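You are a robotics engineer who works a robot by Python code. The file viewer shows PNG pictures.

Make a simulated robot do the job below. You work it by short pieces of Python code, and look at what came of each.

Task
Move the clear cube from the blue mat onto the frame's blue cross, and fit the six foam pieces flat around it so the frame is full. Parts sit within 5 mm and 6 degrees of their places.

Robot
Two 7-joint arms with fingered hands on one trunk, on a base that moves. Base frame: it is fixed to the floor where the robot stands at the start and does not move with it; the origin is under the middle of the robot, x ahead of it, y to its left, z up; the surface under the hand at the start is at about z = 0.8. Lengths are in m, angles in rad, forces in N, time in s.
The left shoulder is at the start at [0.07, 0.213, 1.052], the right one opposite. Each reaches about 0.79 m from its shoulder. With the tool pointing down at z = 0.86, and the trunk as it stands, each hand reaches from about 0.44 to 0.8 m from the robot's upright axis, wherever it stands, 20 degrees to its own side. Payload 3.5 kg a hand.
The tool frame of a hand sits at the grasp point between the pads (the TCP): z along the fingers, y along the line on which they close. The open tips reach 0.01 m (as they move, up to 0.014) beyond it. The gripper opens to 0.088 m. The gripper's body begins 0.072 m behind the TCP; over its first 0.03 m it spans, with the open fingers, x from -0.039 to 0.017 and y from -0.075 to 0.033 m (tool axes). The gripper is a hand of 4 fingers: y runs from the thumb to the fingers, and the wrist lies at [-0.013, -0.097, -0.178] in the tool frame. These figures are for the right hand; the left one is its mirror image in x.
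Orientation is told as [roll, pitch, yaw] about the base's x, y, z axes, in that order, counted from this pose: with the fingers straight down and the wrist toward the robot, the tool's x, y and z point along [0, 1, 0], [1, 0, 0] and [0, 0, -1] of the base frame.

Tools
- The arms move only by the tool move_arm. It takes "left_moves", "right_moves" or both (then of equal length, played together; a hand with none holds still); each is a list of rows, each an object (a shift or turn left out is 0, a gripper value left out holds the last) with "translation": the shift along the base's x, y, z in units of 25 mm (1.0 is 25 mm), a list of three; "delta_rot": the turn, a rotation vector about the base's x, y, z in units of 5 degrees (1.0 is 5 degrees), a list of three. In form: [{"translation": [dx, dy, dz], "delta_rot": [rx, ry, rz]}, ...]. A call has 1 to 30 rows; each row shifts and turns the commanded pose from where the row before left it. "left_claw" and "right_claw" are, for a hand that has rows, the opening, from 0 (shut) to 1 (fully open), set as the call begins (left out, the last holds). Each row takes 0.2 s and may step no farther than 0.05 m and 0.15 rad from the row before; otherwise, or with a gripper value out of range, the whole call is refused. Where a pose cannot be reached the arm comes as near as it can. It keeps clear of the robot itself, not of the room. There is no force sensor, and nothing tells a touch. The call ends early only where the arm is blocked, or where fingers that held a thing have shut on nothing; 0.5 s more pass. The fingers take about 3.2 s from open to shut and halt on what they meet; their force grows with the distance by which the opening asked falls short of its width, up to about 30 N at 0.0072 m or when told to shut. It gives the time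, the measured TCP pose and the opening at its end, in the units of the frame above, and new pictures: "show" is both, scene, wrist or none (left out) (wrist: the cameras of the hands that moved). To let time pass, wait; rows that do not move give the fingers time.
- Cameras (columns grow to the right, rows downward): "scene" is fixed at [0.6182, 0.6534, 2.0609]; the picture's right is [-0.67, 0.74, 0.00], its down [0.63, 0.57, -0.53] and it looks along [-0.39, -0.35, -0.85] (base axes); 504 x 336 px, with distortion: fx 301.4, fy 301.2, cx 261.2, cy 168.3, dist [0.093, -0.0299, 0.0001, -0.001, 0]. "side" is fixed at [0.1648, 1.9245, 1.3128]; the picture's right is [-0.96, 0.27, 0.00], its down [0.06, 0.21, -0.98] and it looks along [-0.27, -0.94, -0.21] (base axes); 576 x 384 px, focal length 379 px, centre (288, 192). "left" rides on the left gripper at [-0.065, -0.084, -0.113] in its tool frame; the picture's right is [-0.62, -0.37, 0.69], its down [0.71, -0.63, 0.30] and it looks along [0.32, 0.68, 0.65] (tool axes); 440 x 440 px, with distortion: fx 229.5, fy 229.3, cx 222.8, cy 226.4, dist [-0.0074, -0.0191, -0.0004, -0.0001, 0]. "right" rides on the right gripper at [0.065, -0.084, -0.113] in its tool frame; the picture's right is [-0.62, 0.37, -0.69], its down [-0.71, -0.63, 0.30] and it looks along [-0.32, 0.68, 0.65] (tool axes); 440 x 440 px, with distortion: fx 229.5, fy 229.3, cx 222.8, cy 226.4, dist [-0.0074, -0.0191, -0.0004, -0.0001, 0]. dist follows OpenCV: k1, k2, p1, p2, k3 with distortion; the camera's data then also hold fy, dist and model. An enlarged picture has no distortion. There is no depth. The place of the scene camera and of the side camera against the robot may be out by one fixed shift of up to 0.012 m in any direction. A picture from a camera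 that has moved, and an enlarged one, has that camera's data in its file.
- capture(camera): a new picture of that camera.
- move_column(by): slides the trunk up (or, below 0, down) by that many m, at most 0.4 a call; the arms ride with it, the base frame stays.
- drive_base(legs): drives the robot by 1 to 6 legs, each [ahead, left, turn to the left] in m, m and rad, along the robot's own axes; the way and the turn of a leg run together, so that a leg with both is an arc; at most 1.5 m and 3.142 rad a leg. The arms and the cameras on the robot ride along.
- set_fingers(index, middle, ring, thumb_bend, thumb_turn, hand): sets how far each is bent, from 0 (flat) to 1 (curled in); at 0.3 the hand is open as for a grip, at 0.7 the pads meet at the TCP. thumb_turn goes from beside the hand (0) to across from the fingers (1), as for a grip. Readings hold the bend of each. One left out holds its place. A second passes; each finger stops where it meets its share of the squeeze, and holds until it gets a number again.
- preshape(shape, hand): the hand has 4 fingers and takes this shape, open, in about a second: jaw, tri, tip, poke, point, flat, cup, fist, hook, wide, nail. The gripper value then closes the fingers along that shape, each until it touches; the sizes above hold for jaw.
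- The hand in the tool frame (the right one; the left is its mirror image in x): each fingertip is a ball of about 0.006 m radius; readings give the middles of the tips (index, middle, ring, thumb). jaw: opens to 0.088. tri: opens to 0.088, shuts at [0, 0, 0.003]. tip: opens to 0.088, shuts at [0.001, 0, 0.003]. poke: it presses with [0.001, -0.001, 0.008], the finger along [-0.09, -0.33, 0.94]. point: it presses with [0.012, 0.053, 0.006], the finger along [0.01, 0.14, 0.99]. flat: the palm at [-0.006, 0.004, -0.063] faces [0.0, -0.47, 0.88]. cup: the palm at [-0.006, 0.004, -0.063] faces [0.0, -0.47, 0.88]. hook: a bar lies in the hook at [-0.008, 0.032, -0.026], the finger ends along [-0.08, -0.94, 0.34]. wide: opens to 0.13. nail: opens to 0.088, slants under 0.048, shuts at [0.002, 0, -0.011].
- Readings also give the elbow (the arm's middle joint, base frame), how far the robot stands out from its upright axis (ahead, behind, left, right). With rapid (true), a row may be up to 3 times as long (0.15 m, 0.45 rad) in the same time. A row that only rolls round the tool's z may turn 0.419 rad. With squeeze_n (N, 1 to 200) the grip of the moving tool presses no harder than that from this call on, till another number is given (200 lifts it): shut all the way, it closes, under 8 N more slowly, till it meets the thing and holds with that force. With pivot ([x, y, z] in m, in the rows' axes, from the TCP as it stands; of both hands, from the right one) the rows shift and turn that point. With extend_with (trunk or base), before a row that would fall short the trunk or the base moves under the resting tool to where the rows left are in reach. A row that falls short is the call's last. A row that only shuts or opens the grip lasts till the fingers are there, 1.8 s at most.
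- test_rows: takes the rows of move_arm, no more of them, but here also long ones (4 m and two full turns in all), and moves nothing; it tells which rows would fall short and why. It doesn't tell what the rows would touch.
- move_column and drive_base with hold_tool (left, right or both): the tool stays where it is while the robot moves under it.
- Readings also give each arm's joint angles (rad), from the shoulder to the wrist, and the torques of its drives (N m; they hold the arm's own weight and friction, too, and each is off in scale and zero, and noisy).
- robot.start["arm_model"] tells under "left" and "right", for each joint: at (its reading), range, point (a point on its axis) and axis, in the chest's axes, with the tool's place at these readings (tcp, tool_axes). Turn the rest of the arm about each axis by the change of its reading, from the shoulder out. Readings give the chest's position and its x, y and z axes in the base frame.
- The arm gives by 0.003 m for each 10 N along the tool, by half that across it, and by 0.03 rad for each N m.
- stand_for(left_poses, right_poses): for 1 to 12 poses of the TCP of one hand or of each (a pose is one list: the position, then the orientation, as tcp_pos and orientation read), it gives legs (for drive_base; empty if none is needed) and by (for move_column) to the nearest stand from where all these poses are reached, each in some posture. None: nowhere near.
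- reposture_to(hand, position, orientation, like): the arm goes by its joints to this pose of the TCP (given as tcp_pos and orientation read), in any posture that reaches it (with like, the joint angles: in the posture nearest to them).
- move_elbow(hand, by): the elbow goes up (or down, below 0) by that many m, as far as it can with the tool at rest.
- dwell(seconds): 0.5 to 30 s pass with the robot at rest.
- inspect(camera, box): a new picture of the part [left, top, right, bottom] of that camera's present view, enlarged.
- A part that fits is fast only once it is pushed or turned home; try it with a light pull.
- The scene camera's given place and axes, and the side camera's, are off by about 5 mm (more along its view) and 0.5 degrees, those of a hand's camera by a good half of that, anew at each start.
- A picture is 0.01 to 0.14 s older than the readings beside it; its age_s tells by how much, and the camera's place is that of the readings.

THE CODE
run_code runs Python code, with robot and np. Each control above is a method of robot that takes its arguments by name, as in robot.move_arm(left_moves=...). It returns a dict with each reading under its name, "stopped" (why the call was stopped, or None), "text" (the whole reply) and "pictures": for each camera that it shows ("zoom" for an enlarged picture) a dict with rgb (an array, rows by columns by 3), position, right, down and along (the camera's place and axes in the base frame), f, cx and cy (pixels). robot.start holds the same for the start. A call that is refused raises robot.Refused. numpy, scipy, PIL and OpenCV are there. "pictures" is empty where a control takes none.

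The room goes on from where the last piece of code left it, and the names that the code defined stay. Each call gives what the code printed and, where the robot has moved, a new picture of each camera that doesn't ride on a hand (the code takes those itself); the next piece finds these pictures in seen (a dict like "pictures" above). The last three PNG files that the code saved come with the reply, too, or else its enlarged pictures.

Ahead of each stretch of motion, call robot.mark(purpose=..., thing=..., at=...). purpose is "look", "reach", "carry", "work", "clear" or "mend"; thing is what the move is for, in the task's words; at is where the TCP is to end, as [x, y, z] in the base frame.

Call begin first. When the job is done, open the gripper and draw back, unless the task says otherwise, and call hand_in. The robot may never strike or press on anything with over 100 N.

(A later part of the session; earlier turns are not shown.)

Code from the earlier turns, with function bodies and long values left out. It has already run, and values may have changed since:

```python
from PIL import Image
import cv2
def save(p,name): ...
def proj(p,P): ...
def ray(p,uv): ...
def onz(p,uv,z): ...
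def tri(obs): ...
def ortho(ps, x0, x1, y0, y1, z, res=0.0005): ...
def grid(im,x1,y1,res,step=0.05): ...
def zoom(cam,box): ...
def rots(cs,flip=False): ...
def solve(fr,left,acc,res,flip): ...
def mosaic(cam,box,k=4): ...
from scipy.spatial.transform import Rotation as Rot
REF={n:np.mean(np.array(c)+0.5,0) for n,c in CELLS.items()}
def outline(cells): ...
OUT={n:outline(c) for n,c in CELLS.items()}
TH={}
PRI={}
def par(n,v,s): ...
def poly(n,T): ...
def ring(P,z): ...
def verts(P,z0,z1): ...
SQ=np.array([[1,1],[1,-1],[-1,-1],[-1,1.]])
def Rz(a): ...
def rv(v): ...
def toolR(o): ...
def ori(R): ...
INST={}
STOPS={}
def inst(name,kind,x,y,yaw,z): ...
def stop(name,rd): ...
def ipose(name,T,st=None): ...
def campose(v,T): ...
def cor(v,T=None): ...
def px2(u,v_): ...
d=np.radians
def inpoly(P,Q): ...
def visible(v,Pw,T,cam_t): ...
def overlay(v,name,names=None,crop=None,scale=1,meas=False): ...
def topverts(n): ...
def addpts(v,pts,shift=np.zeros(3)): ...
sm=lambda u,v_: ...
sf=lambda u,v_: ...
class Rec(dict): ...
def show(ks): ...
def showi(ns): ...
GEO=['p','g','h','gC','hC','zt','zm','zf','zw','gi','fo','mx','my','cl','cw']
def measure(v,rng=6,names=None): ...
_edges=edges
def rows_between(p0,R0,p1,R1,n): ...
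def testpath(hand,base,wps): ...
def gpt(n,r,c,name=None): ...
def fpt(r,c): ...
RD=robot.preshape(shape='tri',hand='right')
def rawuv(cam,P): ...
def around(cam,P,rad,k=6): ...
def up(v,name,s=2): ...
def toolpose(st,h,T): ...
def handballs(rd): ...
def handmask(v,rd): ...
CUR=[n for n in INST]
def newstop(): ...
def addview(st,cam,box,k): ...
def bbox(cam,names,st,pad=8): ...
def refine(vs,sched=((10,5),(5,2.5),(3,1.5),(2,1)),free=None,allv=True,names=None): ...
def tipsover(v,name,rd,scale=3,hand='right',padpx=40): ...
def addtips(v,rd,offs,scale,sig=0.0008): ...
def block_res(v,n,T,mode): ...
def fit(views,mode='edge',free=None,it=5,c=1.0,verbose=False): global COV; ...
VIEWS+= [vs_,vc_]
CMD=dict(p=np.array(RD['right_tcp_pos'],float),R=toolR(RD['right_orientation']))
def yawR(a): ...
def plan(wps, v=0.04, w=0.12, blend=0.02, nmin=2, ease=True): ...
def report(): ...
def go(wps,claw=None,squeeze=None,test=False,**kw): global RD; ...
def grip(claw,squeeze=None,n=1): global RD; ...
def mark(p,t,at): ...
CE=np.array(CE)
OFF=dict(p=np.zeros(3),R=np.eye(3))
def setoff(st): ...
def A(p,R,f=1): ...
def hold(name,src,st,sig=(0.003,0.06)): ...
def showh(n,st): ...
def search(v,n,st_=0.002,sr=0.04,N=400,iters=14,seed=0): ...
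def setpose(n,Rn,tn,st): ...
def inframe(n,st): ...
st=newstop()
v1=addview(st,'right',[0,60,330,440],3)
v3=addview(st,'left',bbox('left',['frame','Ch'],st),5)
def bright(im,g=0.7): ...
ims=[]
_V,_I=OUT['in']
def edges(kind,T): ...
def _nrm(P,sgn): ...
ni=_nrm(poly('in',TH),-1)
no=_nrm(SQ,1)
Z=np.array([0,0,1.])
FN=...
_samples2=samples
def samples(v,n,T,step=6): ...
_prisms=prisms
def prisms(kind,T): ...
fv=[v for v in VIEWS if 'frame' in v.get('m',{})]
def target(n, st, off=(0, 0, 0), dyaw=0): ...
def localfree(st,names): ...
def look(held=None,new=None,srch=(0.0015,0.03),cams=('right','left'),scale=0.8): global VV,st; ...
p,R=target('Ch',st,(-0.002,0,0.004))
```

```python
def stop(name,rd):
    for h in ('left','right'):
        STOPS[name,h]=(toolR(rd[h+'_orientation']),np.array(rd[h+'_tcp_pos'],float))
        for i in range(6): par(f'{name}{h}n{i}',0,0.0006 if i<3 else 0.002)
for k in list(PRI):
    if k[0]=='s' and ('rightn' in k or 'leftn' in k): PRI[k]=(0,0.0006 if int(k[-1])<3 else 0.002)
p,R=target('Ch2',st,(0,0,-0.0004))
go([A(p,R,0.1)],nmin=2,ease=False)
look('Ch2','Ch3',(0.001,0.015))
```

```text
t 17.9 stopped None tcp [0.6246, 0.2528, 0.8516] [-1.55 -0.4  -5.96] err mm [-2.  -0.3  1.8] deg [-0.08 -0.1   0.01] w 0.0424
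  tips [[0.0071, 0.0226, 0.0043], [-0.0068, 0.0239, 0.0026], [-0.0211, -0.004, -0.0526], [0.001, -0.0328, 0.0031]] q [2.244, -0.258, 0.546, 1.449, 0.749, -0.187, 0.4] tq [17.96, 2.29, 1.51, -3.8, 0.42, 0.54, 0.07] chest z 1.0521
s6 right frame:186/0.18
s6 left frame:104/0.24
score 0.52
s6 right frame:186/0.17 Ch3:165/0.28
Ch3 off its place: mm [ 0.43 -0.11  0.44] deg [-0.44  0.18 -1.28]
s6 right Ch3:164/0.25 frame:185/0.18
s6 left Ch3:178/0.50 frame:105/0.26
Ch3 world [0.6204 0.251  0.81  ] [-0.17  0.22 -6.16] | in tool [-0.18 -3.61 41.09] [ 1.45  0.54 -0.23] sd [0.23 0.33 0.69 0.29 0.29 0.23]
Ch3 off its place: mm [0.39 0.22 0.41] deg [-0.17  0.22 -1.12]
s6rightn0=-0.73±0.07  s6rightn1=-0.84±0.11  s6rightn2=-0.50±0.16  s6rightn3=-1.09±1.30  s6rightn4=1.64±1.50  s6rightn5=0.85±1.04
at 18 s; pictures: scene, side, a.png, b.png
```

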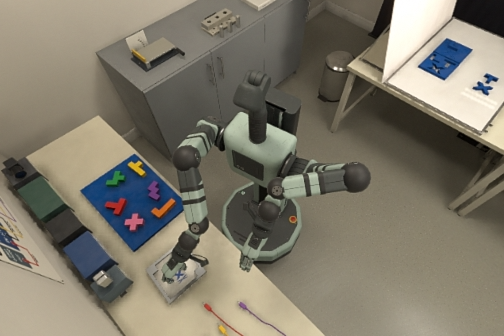

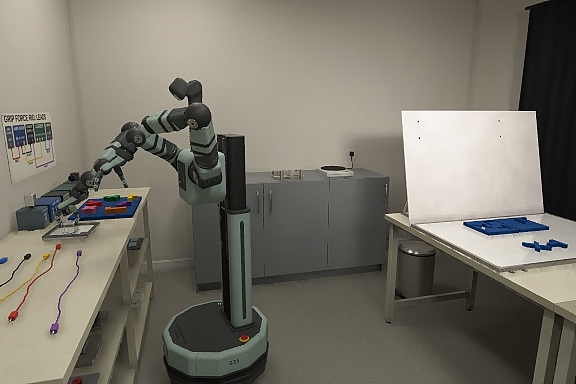

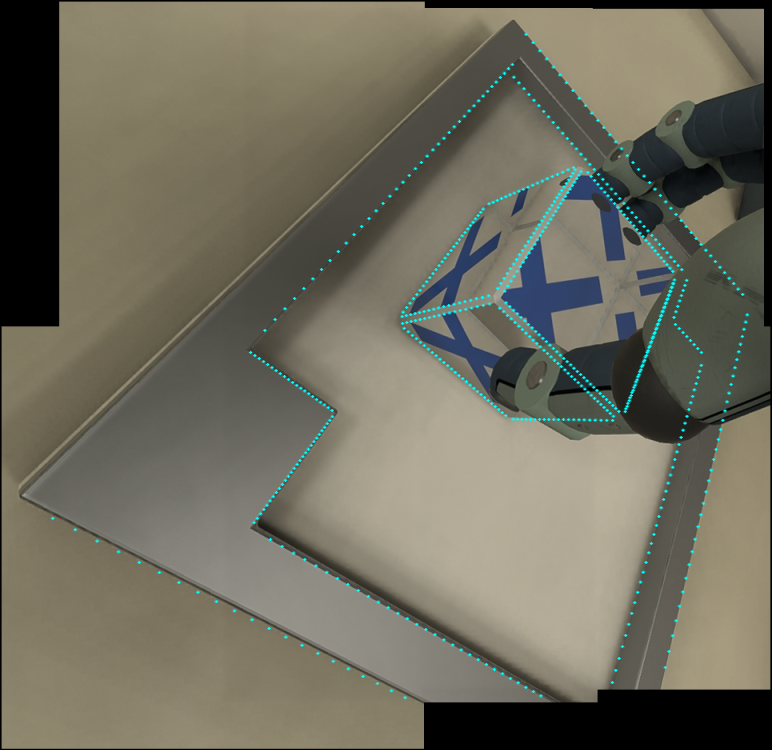

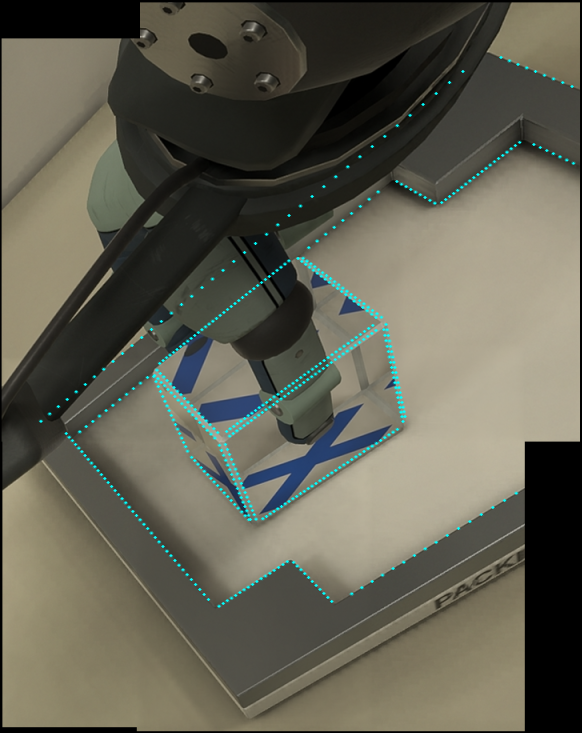

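```python
LC=[]
for v in VIEWS:
    if v['cam']=='right':
        R,t=STOPS[v['st'],'right']; Rc=np.stack([v['right'],v['down'],v['along']],1)
        print(v['st'],np.round(R.T@(v['position']-t)*1000,1),np.round(Rot.from_matrix(R.T@Rc).as_rotvec()*1000,1))
for v in VIEWS:
    if v['cam']=='left':
        R,t=STOPS[v['st'],'left']; Rc=np.stack([v['right'],v['down'],v['along']],1)
        print(v['st'],np.round(R.T@(v['position']-t)*1000,1),np.round(Rot.from_matrix(R.T@Rc).as_rotvec()*1000,1),np.round(campose(v,TH)[1],4))
overlay(VV[0],'a.png',scale=1.3,meas=True)
```

```text
s0 [  65.   -84.5 -111.8] [-786.8  766.8 2237.7]
s1 [  64.4  -85.7 -114.7] [-785.1  761.7 2244. ]
s2 [  66.6  -85.  -112.8] [-786.6  761.8 2239.2]
s2 [  66.6  -85.  -112.8] [-786.6  761.8 2239.2]
s3 [  65.9  -84.  -111.5] [-786.9  763.3 2241.9]
s3 [  65.9  -84.  -111.5] [-786.9  763.3 2241.9]
s4 [  65.3  -85.6 -113.1] [-784.7  760.8 2241.4]
s5 [  65.7  -86.  -112.3] [-781.9  760.6 2243.1]
s6 [  64.8  -84.3 -112.9] [-783.7  764.3 2242. ]
s0 [ -67.2  -84.9 -114.2] [ -786.9  -760.7 -2242.4] [0.3457 0.1272 1.1351]
s1 [ -67.   -85.2 -113.9] [ -788.7  -762.4 -2241.8] [0.3504 0.3594 1.1353]
s4 [ -66.2  -85.4 -114.3] [ -784.4  -764.9 -2241.1] [0.3511 0.3602 1.1352]
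s5 [ -66.3  -85.3 -114.3] [ -784.4  -764.9 -2241.1] [0.3511 0.3603 1.1352]
s6 [ -66.1  -85.4 -114.3] [ -783.4  -765.1 -2241.5] [0.3508 0.3601 1.1349]
at 18 s; pictures: a.png
```

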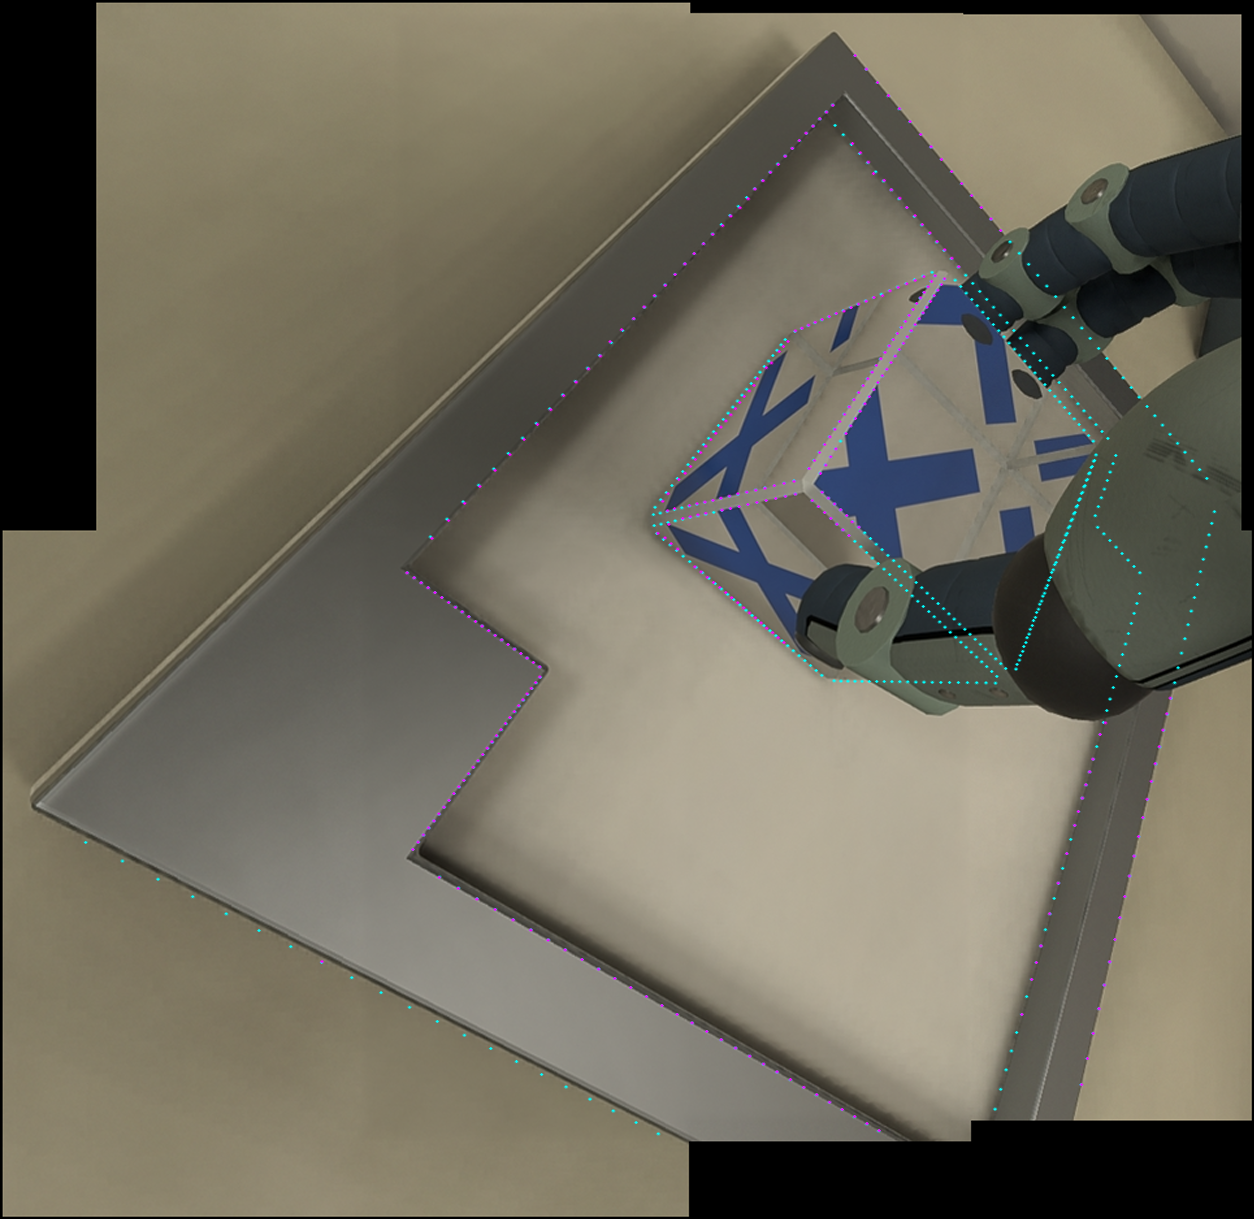

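```python
MNT={}
for h in('left','right'):
    ts=[];rs=[];seen_=set()
    for v in VIEWS:
        if v['cam']==h and v['st'] not in seen_:
            seen_.add(v['st']); R,t=STOPS[v['st'],h]; ts.append(R.T@(v['position']-t)); rs.append(R.T@np.stack([v['right'],v['down'],v['along']],1))
    MNT[h]=(Rot.from_matrix(rs).mean().as_matrix(),np.mean(ts,0))
MERGED=set()
def merge(v):
    h=v['cam']
    if h not in MNT or (v['st'],h) in MERGED: return
    MERGED.add((v['st'],h)); R,t=STOPS[v['st'],h]; R2=np.stack([v['right'],v['down'],v['along']],1)@MNT[h][0].T
    Rm=Rot.from_matrix([R,R2]).mean().as_matrix(); STOPS[v['st'],h]=(Rm,(t+v['position']-Rm@MNT[h][1])/2)
    for i in range(6): par(f"{v['st']}{h}n{i}",0,0.00045 if i<3 else 0.0013)
old={id(v):campose(v,TH) for v in VIEWS}; oldh={(n,s):ipose(n,TH,s) for n,s in(('Ch_','s3'),('Ch','s4'),('Ch2','s5'),('Ch3','s6'))}
def campose(v,T):
    c=v['cam']; n=[T[f'{c}{i}'] for i in range(6)]
    if c in MNT: Rt,tt=toolpose(v['st'],c,T); R=Rt@MNT[c][0]; t=tt+Rt@MNT[c][1]
    else: R=np.stack([v['right'],v['down'],v['along']],1); t=v['position']
    return R@rv(n[3:]),t+R@n[:3]
def setcam(v,Rw,tw):
    h=v['cam']; ks=[f"{v['st']}{h}n{i}" for i in range(6)]
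    for k in ks: TH[k]=0.
    Rc,tc=campose(v,TH); Rt,tt=STOPS[v['st'],h]; D=Rw@Rc.T
    for k,x in zip(ks,np.r_[tw+D@(tt-tc)-tt,Rot.from_matrix(D).as_rotvec()]): TH[k]=float(x)
for v in VIEWS:
    merge(v)
for v in VIEWS:
    if v['cam'] in MNT: setcam(v,*old[id(v)])
for (n,s),(R,t) in oldh.items(): setpose(n,R,t,s)
def addview(st,cam,box,k):
    v=mosaic(cam,box,k); v['st']=st; v['inst']=list(CUR); merge(v); handmask(v,RD); VIEWS.append(v); return v
def samples(v,n,T,step=6):
    s=_samples2(v,n,T,step)
    if s is None or INST[n]['kind']!='frame': return s
    R,t=ipose(n,T,v['st']); D=(campose(v,T)[1]-s[4])@R; dist=np.linalg.norm(D,axis=1); D/=dist[:,None]
    q=np.einsum('ijk,ik->ij',FN[s[0]],D); ok=(q.max(1)>np.where(s[0]>=24,0.15,0))&(q.min(1)<0)
    wide=0.0008*1.41*q[:,1]*v['f']/dist>3.5
    ok|=(s[0]<24)&wide&(q.min(1)>0.12)
    return tuple(a[ok] for a in s) if ok.any() else None
def searchcam(v,names,st_=0.0006,sr=0.0015,N=500,iters=12,seed=0):
    rng=np.random.default_rng(seed); Pw=[];nr=[];W=[]
    for n in names:
        s=samples(v,n,TH,8)
        if s is None: continue
        ok=~v['mask'][s[2][:,1].astype(int),s[2][:,0].astype(int)]; Pw.append(s[4][ok]); nr.append(np.c_[-s[3][ok,1],s[3][ok,0]])
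    Pw=np.concatenate(Pw);nr=np.concatenate(nr); c=cor(v); tt=toolpose(v['st'],v['cam'],TH)[1]
    mu=np.zeros(6); S=np.array([st_]*3+[sr]*3); Cv=np.diag(S**2); G={}
    im=cv2.GaussianBlur(v['rgb'].astype(np.float32),(0,0),0.8); gx=cv2.Sobel(im,cv2.CV_32F,1,0)/8; gy=cv2.Sobel(im,cv2.CV_32F,0,1)/8
    J=np.stack([(gx*gx).sum(2),(gx*gy).sum(2),(gy*gy).sum(2)],-1); J/=(J[...,0]+J[...,2]+60)[...,None]
    for sg in (3,1.5,0.7): G[sg]=cv2.GaussianBlur(J,(0,0),sg)
    h,w=v['rgb'].shape[:2]
    for it in range(iters):
        J=G[3 if it<3 else 1.5 if it<7 else 0.7]; X=rng.multivariate_normal(mu,Cv,N)
        u=proj(c,np.einsum('nij,kj->nki',Rot.from_rotvec(X[:,3:]).as_matrix(),Pw-tt)+tt+X[:,None,:3])
        j=J[np.clip(u[...,1],0,h-1).astype(int),np.clip(u[...,0],0,w-1).astype(int)]
        sc=((j[...,0]-j[...,2])*(nr[:,0]**2-nr[:,1]**2)+4*j[...,1]*nr[:,0]*nr[:,1]).mean(1)-0.001*((X/S)**2).sum(1)
        el=X[np.argsort(-sc)[:N//10]]; mu=el.mean(0); Cv=np.cov(el.T)*1.3+np.diag((S*0.02)**2)
    Rc,tc=campose(v,TH); D=rv(mu[3:]).T; setcam(v,D@Rc,D@(tc-tt-mu[:3])+tt); return sc.max()
TH['fb']=0.0008; PRI['fb']=(0.0008,0.0002); TH['zw']+=0.0002; TH['gi']=-0.0006; TH['fo']+=0.0001
fv=[v for v in VIEWS if 'frame' in v.get('m',{})]
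for v in VIEWS:
    for n in ('Ch','Ch2','Ch3'): v.get('m',{}).pop(n,None)
for rep in range(2):
    for v in fv:
        if v['cam']=='right': print(v['st'],round(searchcam(v,['frame']),2))
    refine(fv,((2.5,1.5),(2,1),(2,1)),names=['frame'])
show(GEO+['fb','zb','cx','cy'])
for s in range(7): show([f's{s}rightn{i}' for i in range(6)])
overlay(VV[0],'a.png',['frame'],scale=1.3,meas=True)
```

```text
s1 0.62
s4 0.54
s5 0.54
s6 0.55
s0 scene X0:70/0.10 T0:77/0.06 L0:85/0.11 W0:65/0.07 Y0:62/0.14 F0:64/0.08 mat:199/0.18 frame:214/0.42
s0 side X0:52/0.24 T0:39/0.16 L0:68/0.15 W0:36/0.23 Y0:28/0.10 F0:44/0.14 mat:155/0.28 frame:169/0.09
s0 left X0:218/0.29 T0:119/0.17 L0:130/0.11 mat:98/0.18 frame:277/0.16
s1 right X0:101/0.12 T0:113/0.09 L0:104/0.15 mat:96/0.14 frame:256/0.15
s1 left frame:278/0.16
s4 right frame:211/0.20
s4 left frame:130/0.20
s4 scene frame:101/0.45
s4 side frame:138/0.08
s5 right frame:243/0.28
s5 left frame:99/0.19
s6 right frame:259/0.31
s6 left frame:105/0.21
s1 0.61
s4 0.55
s5 0.57
s6 0.58
s0 scene X0:70/0.10 T0:77/0.06 L0:85/0.11 W0:65/0.07 Y0:62/0.14 F0:64/0.08 mat:199/0.18 frame:214/0.42
s0 side X0:52/0.24 T0:39/0.16 L0:68/0.15 W0:36/0.23 Y0:28/0.10 F0:44/0.14 mat:155/0.28 frame:169/0.09
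s0 left X0:218/0.29 T0:119/0.17 L0:130/0.11 mat:98/0.18 frame:277/0.16
s1 right X0:101/0.12 T0:113/0.09 L0:104/0.15 mat:96/0.14 frame:256/0.15
s1 left frame:278/0.16
s4 right frame:210/0.20
s4 left frame:130/0.20
s4 scene frame:101/0.45
s4 side frame:138/0.08
s5 right frame:244/0.29
s5 left frame:99/0.19
s6 right frame:259/0.31
s6 left frame:105/0.21
p=23.97±0.03  g=0.53±0.02  h=23.47±0.07  gC=0.49±0.04  hC=46.92±0.10  zt=800.66±0.63  zm=817.62±0.54  zf=810.74±0.55  zw=819.46±0.54  gi=-0.78±0.07  fo=83.85±0.09  mx=139.53±0.14  my=199.47±0.20  cl=24.87±0.08  cw=4.22±0.04  fb=0.49±0.05  zb=-0.24±0.13  cx=-0.08±0.11  cy=-0.00±0.08
s0rightn0=0.06±0.37  s0rightn1=-0.14±0.36  s0rightn2=0.40±0.25  s0rightn3=-0.93±0.93  s0rightn4=0.12±1.02  s0rightn5=0.24±0.92
s1rightn0=-0.39±0.28  s1rightn1=-0.03±0.27  s1rightn2=0.33±0.24  s1rightn3=0.03±0.86  s1rightn4=0.21±1.03  s1rightn5=-0.16±0.78
s2rightn0=-0.05±0.30  s2rightn1=0.66±0.30  s2rightn2=-0.04±0.25  s2rightn3=0.09±1.11  s2rightn4=-0.02±1.17  s2rightn5=-0.68±1.06
s3rightn0=0.06±0.30  s3rightn1=-0.40±0.30  s3rightn2=-0.11±0.23  s3rightn3=-1.38±1.08  s3rightn4=0.17±1.08  s3rightn5=0.76±0.84
s4rightn0=0.15±0.24  s4rightn1=0.42±0.24  s4rightn2=-0.23±0.24  s4rightn3=0.68±1.12  s4rightn4=0.04±1.12  s4rightn5=0.28±0.95
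s5rightn0=0.62±0.24  s5rightn1=-0.18±0.24  s5rightn2=0.03±0.22  s5rightn3=0.66±1.05  s5rightn4=-0.35±1.09  s5rightn5=0.14±0.95
s6rightn0=-0.51±0.24  s6rightn1=-0.41±0.24  s6rightn2=-0.22±0.22  s6rightn3=0.91±1.03  s6rightn4=-0.25±1.08  s6rightn5=-0.37±0.96
at 18 s; pictures: a.png
```

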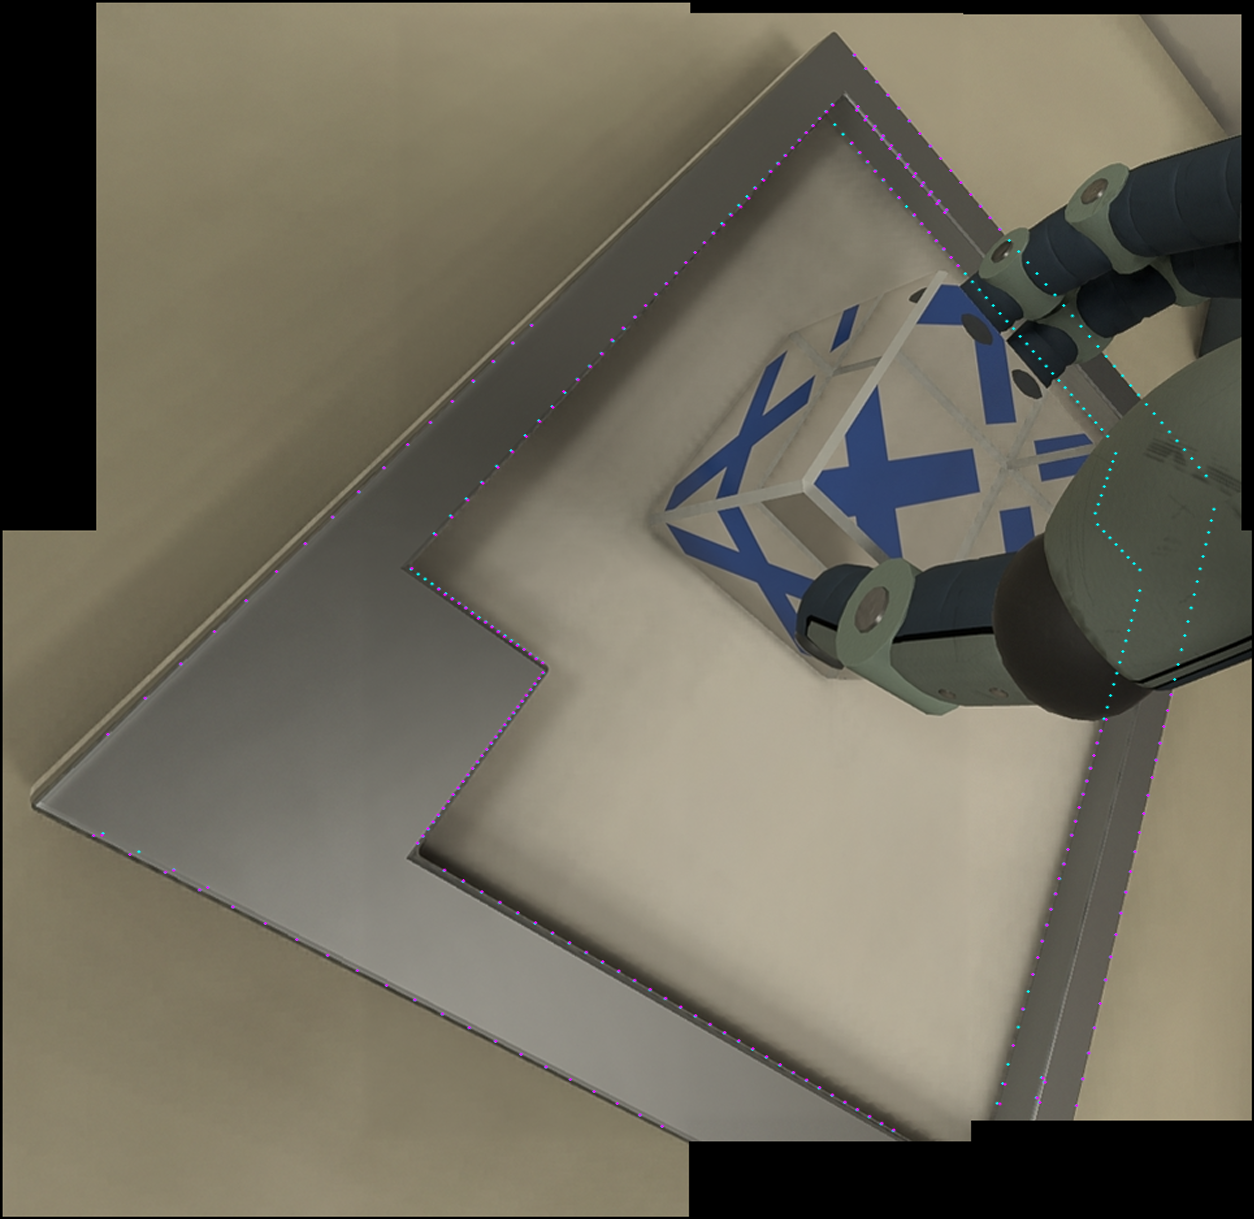

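```python
def vw(s,c): return [v for v in VIEWS if v['st']==s and v['cam']==c][0]
def copyh(a,b):
    n=[TH[f'{a}{i}'] for i in range(6)]; INST[b]['R']=INST[a]['R']@rv(n[3:]); INST[b]['t']=INST[a]['t']+n[:3]
    for i in range(6): TH[f'{b}{i}']=0.
showh('Ch_','s3')
for n,s in (('Ch','s4'),('Ch2','s5')):
    v=vw(s,'right'); print(search(v,n,0.001,0.015)); refine([v],((3,1.5),(2,1)),free=localfree(s,[n]),allv=False,names=[n]); inframe(n,s)
    refine([v,vw(s,'left')],((2,1),(2,1)),free=localfree(s,[n]),allv=False,names=[n]); showh(n,s); inframe(n,s)
copyh('Ch2','Ch3'); inframe('Ch3',st)
v6=addview(st,'right',bbox('right',['Ch3'],st,3),5); v6['inst']=['Ch3']
for rng in (4,3,2.5):
    measure(v6,rng); fit(VV+[v6],free=localfree(st,['Ch3']),c=1.5)
inframe('Ch3',st)
refine(VV+[v6],((2,1),(2,1)),free=localfree(st,['Ch3']),allv=False,names=['Ch3']); showh('Ch3',st); inframe('Ch3',st)
overlay(v6,'a.png',scale=1.8); overlay(VV[1],'b.png',crop=[170,300,530,680],scale=3)
```

```text
Ch_ world [ 0.6316 -0.2892  0.8176] [ 0.12 -0.05 17.12] | in tool [-2.06 -3.81 40.12] [0.44 0.41 0.15] sd [0.54 0.51 0.88 0.28 0.22 0.21]
0.5988923998122072
s4 right frame:210/0.20 Ch:177/0.07
Ch off its place: mm [-5.65 -0.83 14.18] deg [1.16 0.72 0.2 ]
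s4 right frame:210/0.21 Ch:177/0.12
s4 left frame:130/0.19 Ch:155/1.25
Ch world [0.6141 0.25   0.8253] [ 1.15  0.72 -4.84] | in tool [-1.6  -4.38 40.21] [0.88 0.66 0.18] sd [0.22 0.23 0.44 0.24 0.24 0.22]
Ch off its place: mm [-5.76 -0.75 14.52] deg [1.15 0.72 0.23]
0.6683180242338759
s5 right frame:244/0.29 Ch2:182/0.07
Ch2 off its place: mm [-1.13 -0.59  3.53] deg [ 0.77 -0.54  0.84]
s5 right frame:244/0.31 Ch2:186/0.26
s5 left frame:99/0.21 Ch2:189/0.44
Ch2 world [0.6185 0.2501 0.8149] [ 0.7  -0.57 -4.18] | in tool [-1.21 -4.89 40.19] [1.66 0.33 0.86] sd [0.19 0.23 0.5  0.23 0.24 0.2 ]
Ch2 off its place: mm [-1.38 -0.27  4.12] deg [ 0.7  -0.57  0.9 ]
Ch3 off its place: mm [-0.26  0.16  0.53] deg [ 0.21 -0.08 -0.05]
Ch3 off its place: mm [0.   0.02 0.07] deg [ 0.05  0.02 -0.71]
s6 right frame:259/0.37 Ch3:152/0.16
s6 left frame:105/0.28 Ch3:217/0.41
s6 right Ch3:241/0.30
Ch3 world [0.6198 0.2507 0.811 ] [ 0.33  0.19 -6.21] | in tool [-0.96 -4.8  40.42] [ 1.79  0.63 -0.23] sd [0.17 0.18 0.45 0.2  0.17 0.15]
Ch3 off its place: mm [-0.15  0.44  0.29] deg [ 0.33  0.19 -1.13]
at 18 s; pictures: a.png, b.png
```

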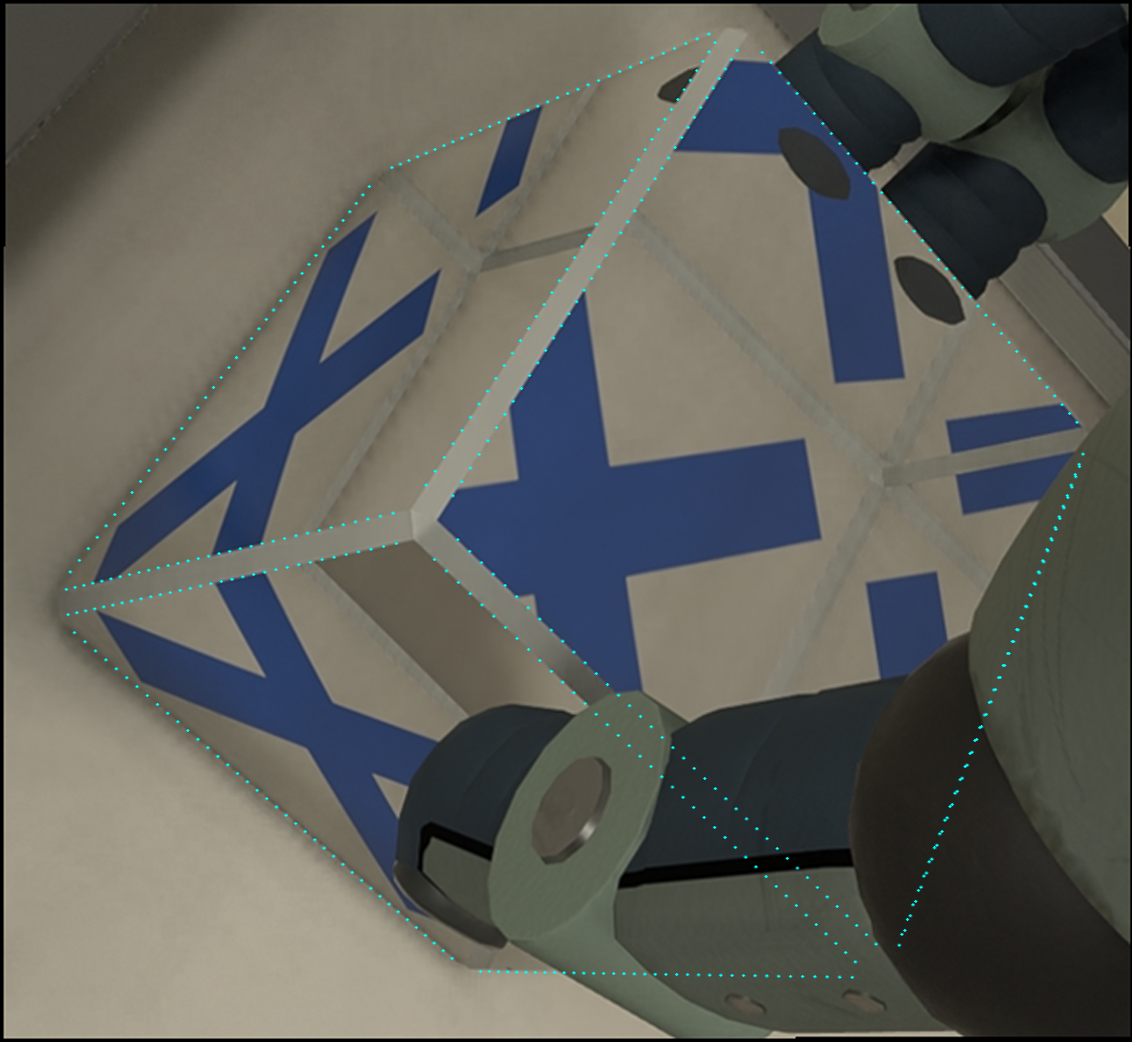

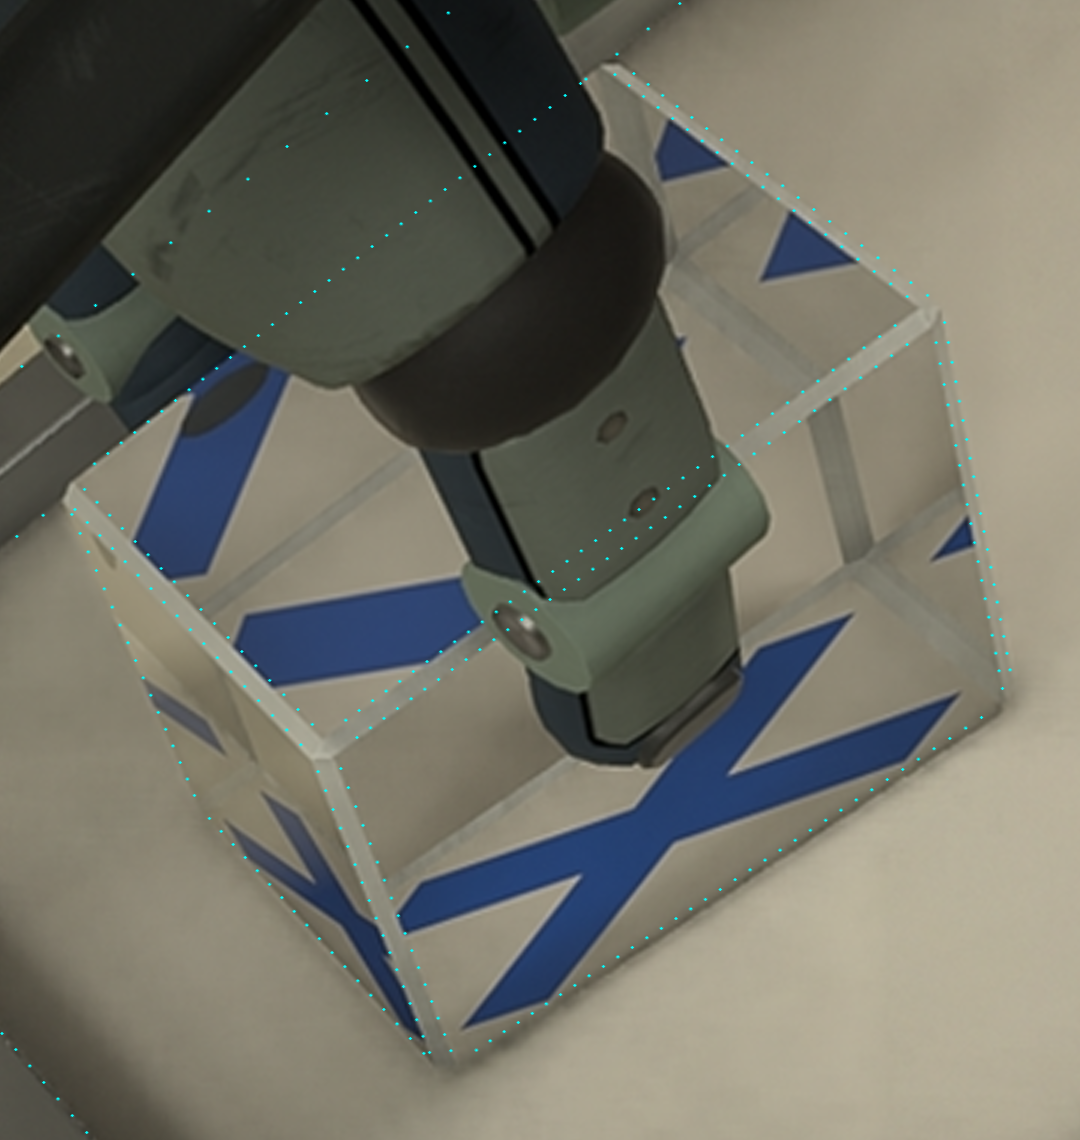

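```python
setoff(st); Rt,tt=toolpose(st,'right',TH); Ro,to=ipose('Ch3',TH,st); D=Rz(d(0.95))
go([A(to+D@(tt-to)+[0,-0.0001,0],D@Rt)],nmin=1,ease=False)
mark('clear','clear cube',CMD['p']+[0,0,0.04])
grip(0.68)
def put(name,src,st):
    R,t=ipose(src,TH,st); inst(name,INST[src]['kind'],t[0],t[1],np.arctan2(R[1,0],R[0,0]),'zf'); CUR[CUR.index(src)]=name
def look(held=None,new=None,srch=(0.0015,0.03),cams=('right','left'),scale=0.8,placed=None):
    global st,VV
    st=newstop()
    if held: hold(new,held,st); copyh(held,new) if 'hand' in INST[held] else None
    if placed: new=placed
    ns=[n for n in CUR if n=='frame' or INST[n].get('z')=='zf' or n==new]; fixed=[n for n in ns if n!=new and INST[n]['kind']!='C']
    VV=[]
    for cam in cams:
        b=bbox(cam,ns,st,4)
        if cam=='right': b=[max(b[0],0),max(b[1],20),min(b[2],350),min(b[3],440)]
        v=addview(st,cam,b,{'right':3.5,'left':5}.get(cam,6)); v['inst']=list(ns); VV.append(v)
        if cam in MNT: searchcam(v,fixed)
    refine(VV,((3,1.5),(2,1)),free=localfree(st,[]),allv=False,names=fixed)
    if new:
        print('score',round(search(VV[0],new,*srch),2)); fr=localfree(st,[new])
        refine(VV[:1],((3,1.5),(2,1)),free=fr,allv=False,names=[new]); inframe(new,st)
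        refine(VV,((2,1),(2,1)),free=fr,allv=False)
        if held: showh(new,st)
        inframe(new,st)
    setoff(st); show([f'{st}rightn{i}' for i in range(6)]); print('OFF',np.round(OFF['p']*1000,2),np.round(Rot.from_matrix(OFF['R']).as_rotvec(degrees=True),2))
    for v,f in zip(VV,'abc'): overlay(v,f+'.png',scale=scale if v['cam'] in('left','right') else 1.6)
put('Cp','Ch3',st); TH['Cpa']+=d(0.95)
look(placed='Cp',srch=(0.001,0.02))
```

```text
t 18.5 stopped None tcp [0.625, 0.2525, 0.8516] [-1.66 -0.46 -5.21] err mm [-1.6 -0.6  1.8] deg [-0.2  -0.15 -0.2 ] w 0.0424
  tips [[0.0071, 0.0226, 0.0043], [-0.0068, 0.0239, 0.0026], [-0.0211, -0.004, -0.0526], [0.001, -0.0328, 0.0031]] q [2.246, -0.255, 0.543, 1.454, 0.738, -0.183, 0.387] tq [17.26, 3.13, 1.31, -4.22, 0.35, 0.54, 0.02] chest z 1.0521
t 20.0 stopped None tcp [0.6243, 0.251, 0.8501] [-1.66 -0.34 -5.04] err mm [-2.3 -2.1  0.3] deg [-0.19 -0.03 -0.03] w 0.0637
  tips [[0.0072, 0.0366, 0.0042], [-0.007, 0.0351, 0.0038], [-0.0212, -0.0057, -0.047], [-0.0003, -0.0379, 0.0026]] q [2.244, -0.255, 0.543, 1.456, 0.738, -0.18, 0.389] tq [17.21, 2.82, 1.41, -3.92, 0.36, 0.48, 0.06] chest z 1.0521
s7 right frame:326/0.50
s7 left frame:88/0.17
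score 0.5
s7 right frame:326/0.51 Cp:202/0.16
Cp off its place: mm [ 0.27 -0.69  0.  ] deg [ 0.    0.   -0.29]
s7 right Cp:202/0.67 frame:323/0.62
s7 left Cp:214/0.42 frame:88/0.19
Cp off its place: mm [ 0.22 -0.48  0.  ] deg [ 0.    0.   -0.32]
s7rightn0=0.68±0.05  s7rightn1=0.34±0.07  s7rightn2=0.42±0.09  s7rightn3=0.63±0.91  s7rightn4=-1.13±0.97  s7rightn5=-0.89±0.82
OFF [ 2.43  1.37 -0.8 ] [0.16 0.05 0.09]
at 20 s; pictures: scene, side, a.png, b.png
```

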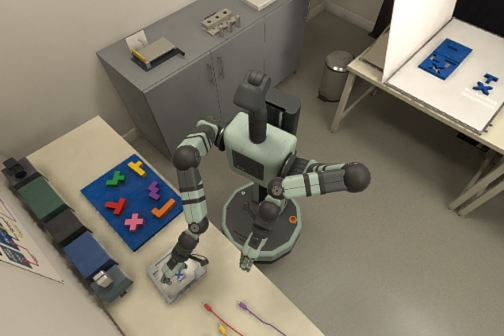

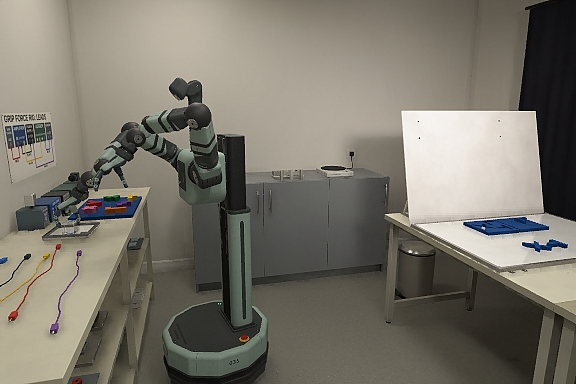

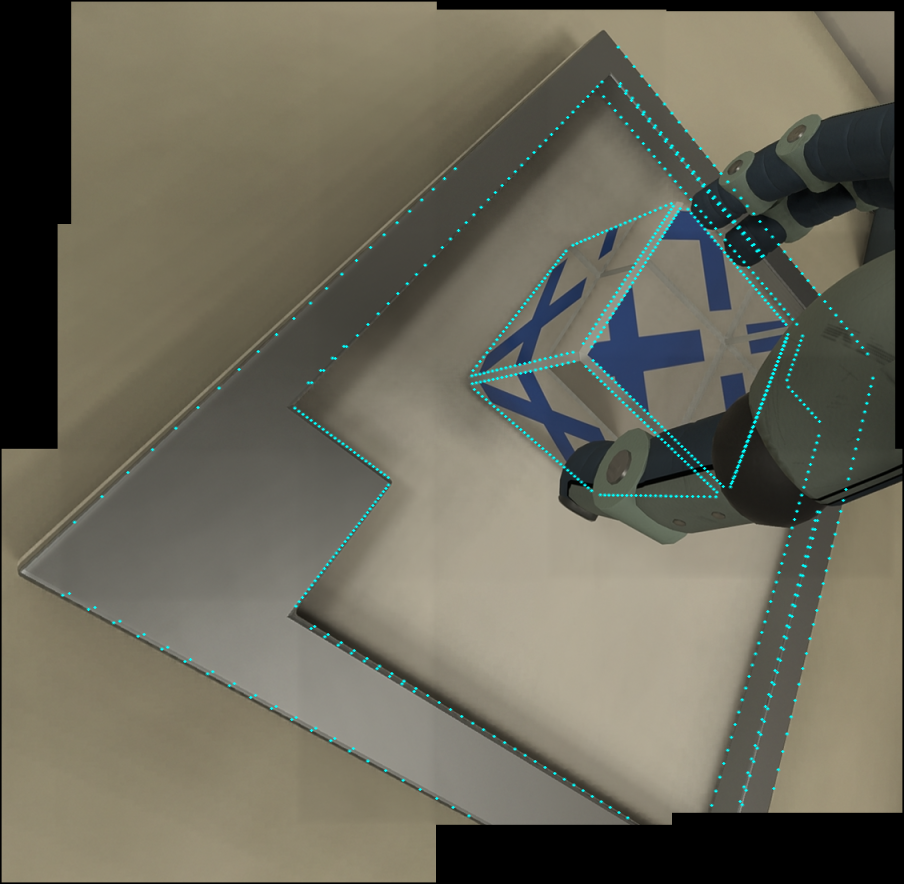

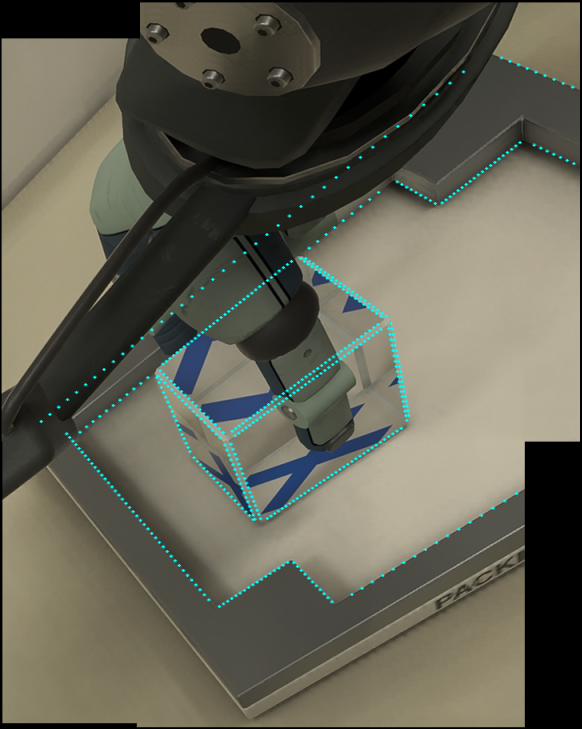

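```python
NAME={'T':'red foam piece','Y':'yellow foam piece','W':'purple foam piece','L':'orange foam piece','X':'pink foam piece','F':'green foam piece'}
GT=np.array([0,-0.001,0.003])
def grasppose(n,r,c,a,lean,depth=0.005,wrap=0):
    yaw=np.degrees(TH[n+'0a'])+a+wrap; R=yawR(yaw)@rv([0,d(lean),0])
    return np.r_[gpt(n,r,c),TH['zm']+TH['h']-depth]-R@GT,R
tipsover(VV[0],'c.png',RD,2)
pg,Rg=grasppose('T',1.45,1.5,90,8); print(pg,np.degrees(ori(Rg)))
mark('reach',NAME['T'],pg)
go([(CMD['p']+[0,0,0.055],CMD['R'],0.6),A(pg+[0,0,0.06],Rg),A(pg,Rg,0.4)],claw=1,blend=0.03)
def lookmat(n,ns,extra=('left','scene','side')):
    global st,VV
    st=newstop(); b=bbox('right',ns,st,4); b=[max(b[0],0),max(b[1],0),min(b[2],350),min(b[3],440)]
    v=addview(st,'right',b,3); v['inst']=[m for m in CUR if m.endswith('0') or m=='mat']; searchcam(v,v['inst']); VV=[v]
    pl=[m for m in CUR if m=='frame' or INST[m].get('z')=='zf']
    for cam in extra:
        w=addview(st,cam,bbox(cam,pl,st,3),5 if cam=='left' else 6); w['inst']=list(pl); VV.append(w)
        if cam=='left': searchcam(w,['frame'])
    refine(VV,((3,1.5),(2,1),(2,1))); setoff(st)
    for m in pl:
        if m!='frame': inframe(m,st)
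    R,t=toolpose(st,'right',TH); print('grasp error in tool axes mm',np.round(Rg.T@(t-pg)*1000,2),'deg',np.round(Rot.from_matrix(R@Rg.T).as_rotvec(degrees=True),2),'OFF',np.round(OFF['p']*1000,2))
    overlay(v,'a.png',scale=0.8)
lookmat('T',['T0','X0'])
overlay(VV[1],'b.png')
```

```text
[ 0.61947408 -0.1715589   0.839061  ] [  8.           0.         122.65045741]
t 26.0 stopped None tcp [0.6224, -0.1734, 0.8397] [  8.19  -0.46 122.73] err mm [ 0.5 -3.2  1.4] deg [ 0.12  0.36 -0.01] w 0.0809
  tips [[0.0069, 0.0483, 0.0028], [-0.0069, 0.0505, 0.0036], [-0.0209, -0.0062, -0.0457], [-0.0004, -0.0501, 0.001]] q [1.688, 0.649, 0.316, 0.356, -0.194, -1.922, -2.178] tq [18.75, -1.98, 1.43, -3.96, -0.22, -0.41, 0.08] chest z 1.0511
s8 right 
s8 left Cp:321/0.13 frame:186/0.15
s8 scene Cp:92/0.51 frame:184/0.44
s8 side Cp:109/0.28 frame:119/0.07
Cp off its place: mm [ 0.18 -0.33  0.  ] deg [ 0.    0.   -0.32]
grasp error in tool axes mm [-1.44 -2.91 -0.88] deg [0.25 0.35 0.02] OFF [-0.45  2.99 -1.46]
at 28 s; pictures: scene, side, c.png, a.png, b.png
```

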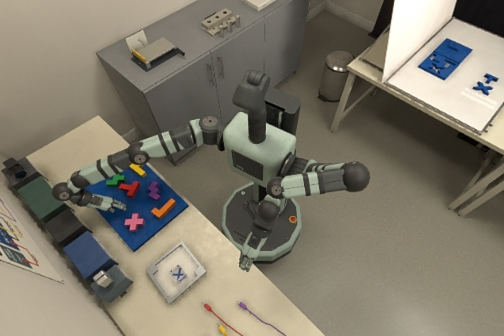

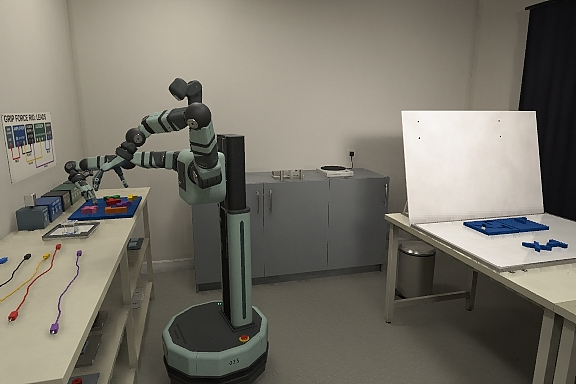

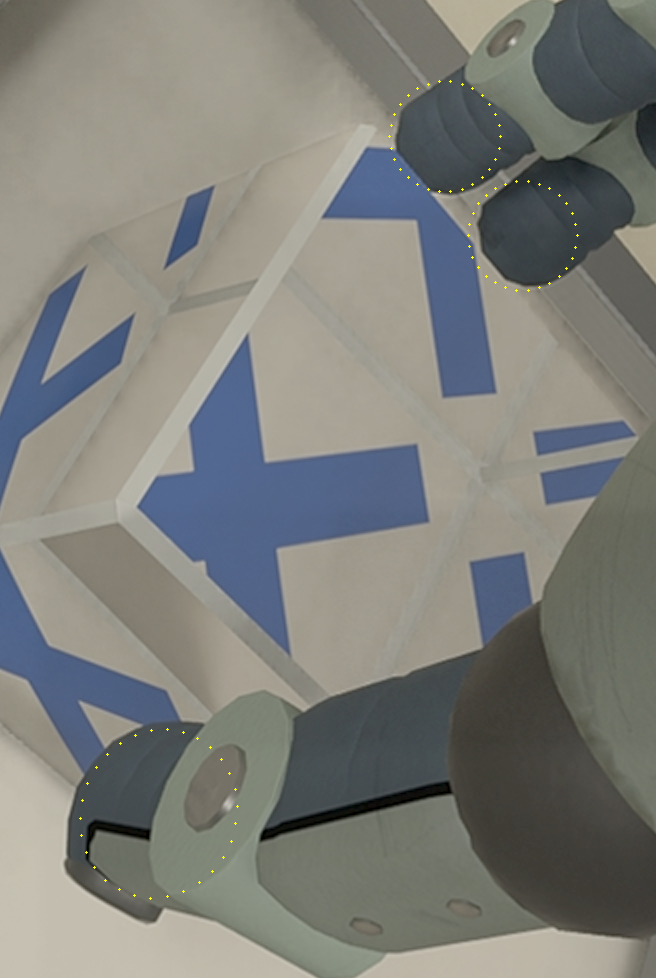

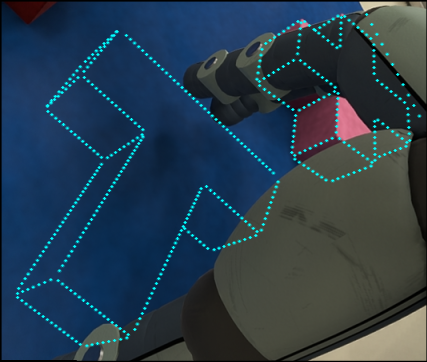

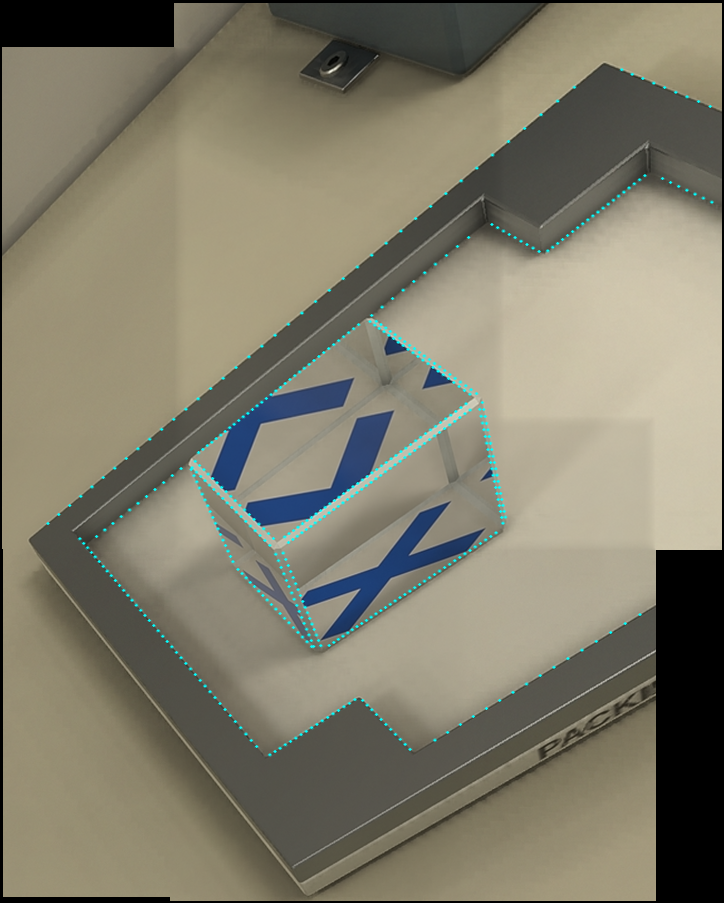

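```python
print(RD['text'])
vS=mosaic('scene',[45,145,195,255],6); save(vS,'a.png')
vD=mosaic('side',[45,145,150,222],6); up(vD,'b.png',1.6)
r=robot.capture(camera='right'); save(r['pictures']['right'],'c.png'); print(r['text'])
```

```text
t: 26.0
left_tcp_pos: [0.4182, 0.44, 1.0275]
left_orientation: [0.0, 0.002, 0.211]
left_gripper_width: 0.0878
left_shape: jaw
left_bend: [0.3, 0.3, 0.3, 0.3, 0.97]
left_fingertips: [[-0.0049, 0.0497, 0.002], [0.0084, 0.05, 0.0029], [0.0227, 0.0498, -0.0008], [-0.0001, -0.0499, 0.0007]]
left_joint angles: [2.929, 0.675, 0.798, 2.243, 1.025, -0.253, -0.145]
left_joint torques: [8.62, -3.96, 4.46, -6.0, -0.14, 0.35, -0.01]
left_elbow: [0.0993, 0.5671, 1.2862]
right_tcp_pos: [0.6224, -0.1734, 0.8397]
right_orientation: [0.143, -0.008, 2.142]
right_gripper_width: 0.0809
right_shape: tri
right_bend: [0.31, 0.3, 0.95, 0.36, 0.97]
right_fingertips: [[0.0069, 0.0483, 0.0028], [-0.0069, 0.0505, 0.0036], [-0.0209, -0.0062, -0.0457], [-0.0004, -0.0501, 0.001]]
right_joint angles: [1.688, 0.649, 0.316, 0.356, -0.194, -1.922, -2.178]
right_joint torques: [18.75, -1.98, 1.43, -3.96, -0.22, -0.41, 0.08]
right_elbow: [0.4234, -0.1467, 1.0523]
right joints allow a turn about the tool's z of: [4.014, 0.0]
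trunk travel left (down, up): [-0.615, 0.225]
robot x, y, heading: [0.0403, 0.1584, 0.207]
stands out: [0.625, 0.265, 0.455, 0.582]
chest position: [0.0436, 0.163, 1.0511]
chest axes: [[0.978, 0.2088, -0.003], [-0.2088, 0.978, 0.0007], [0.0031, -0.0001, 1.0]]
taken
at 31 s; pictures: a.png, b.png, c.png
```

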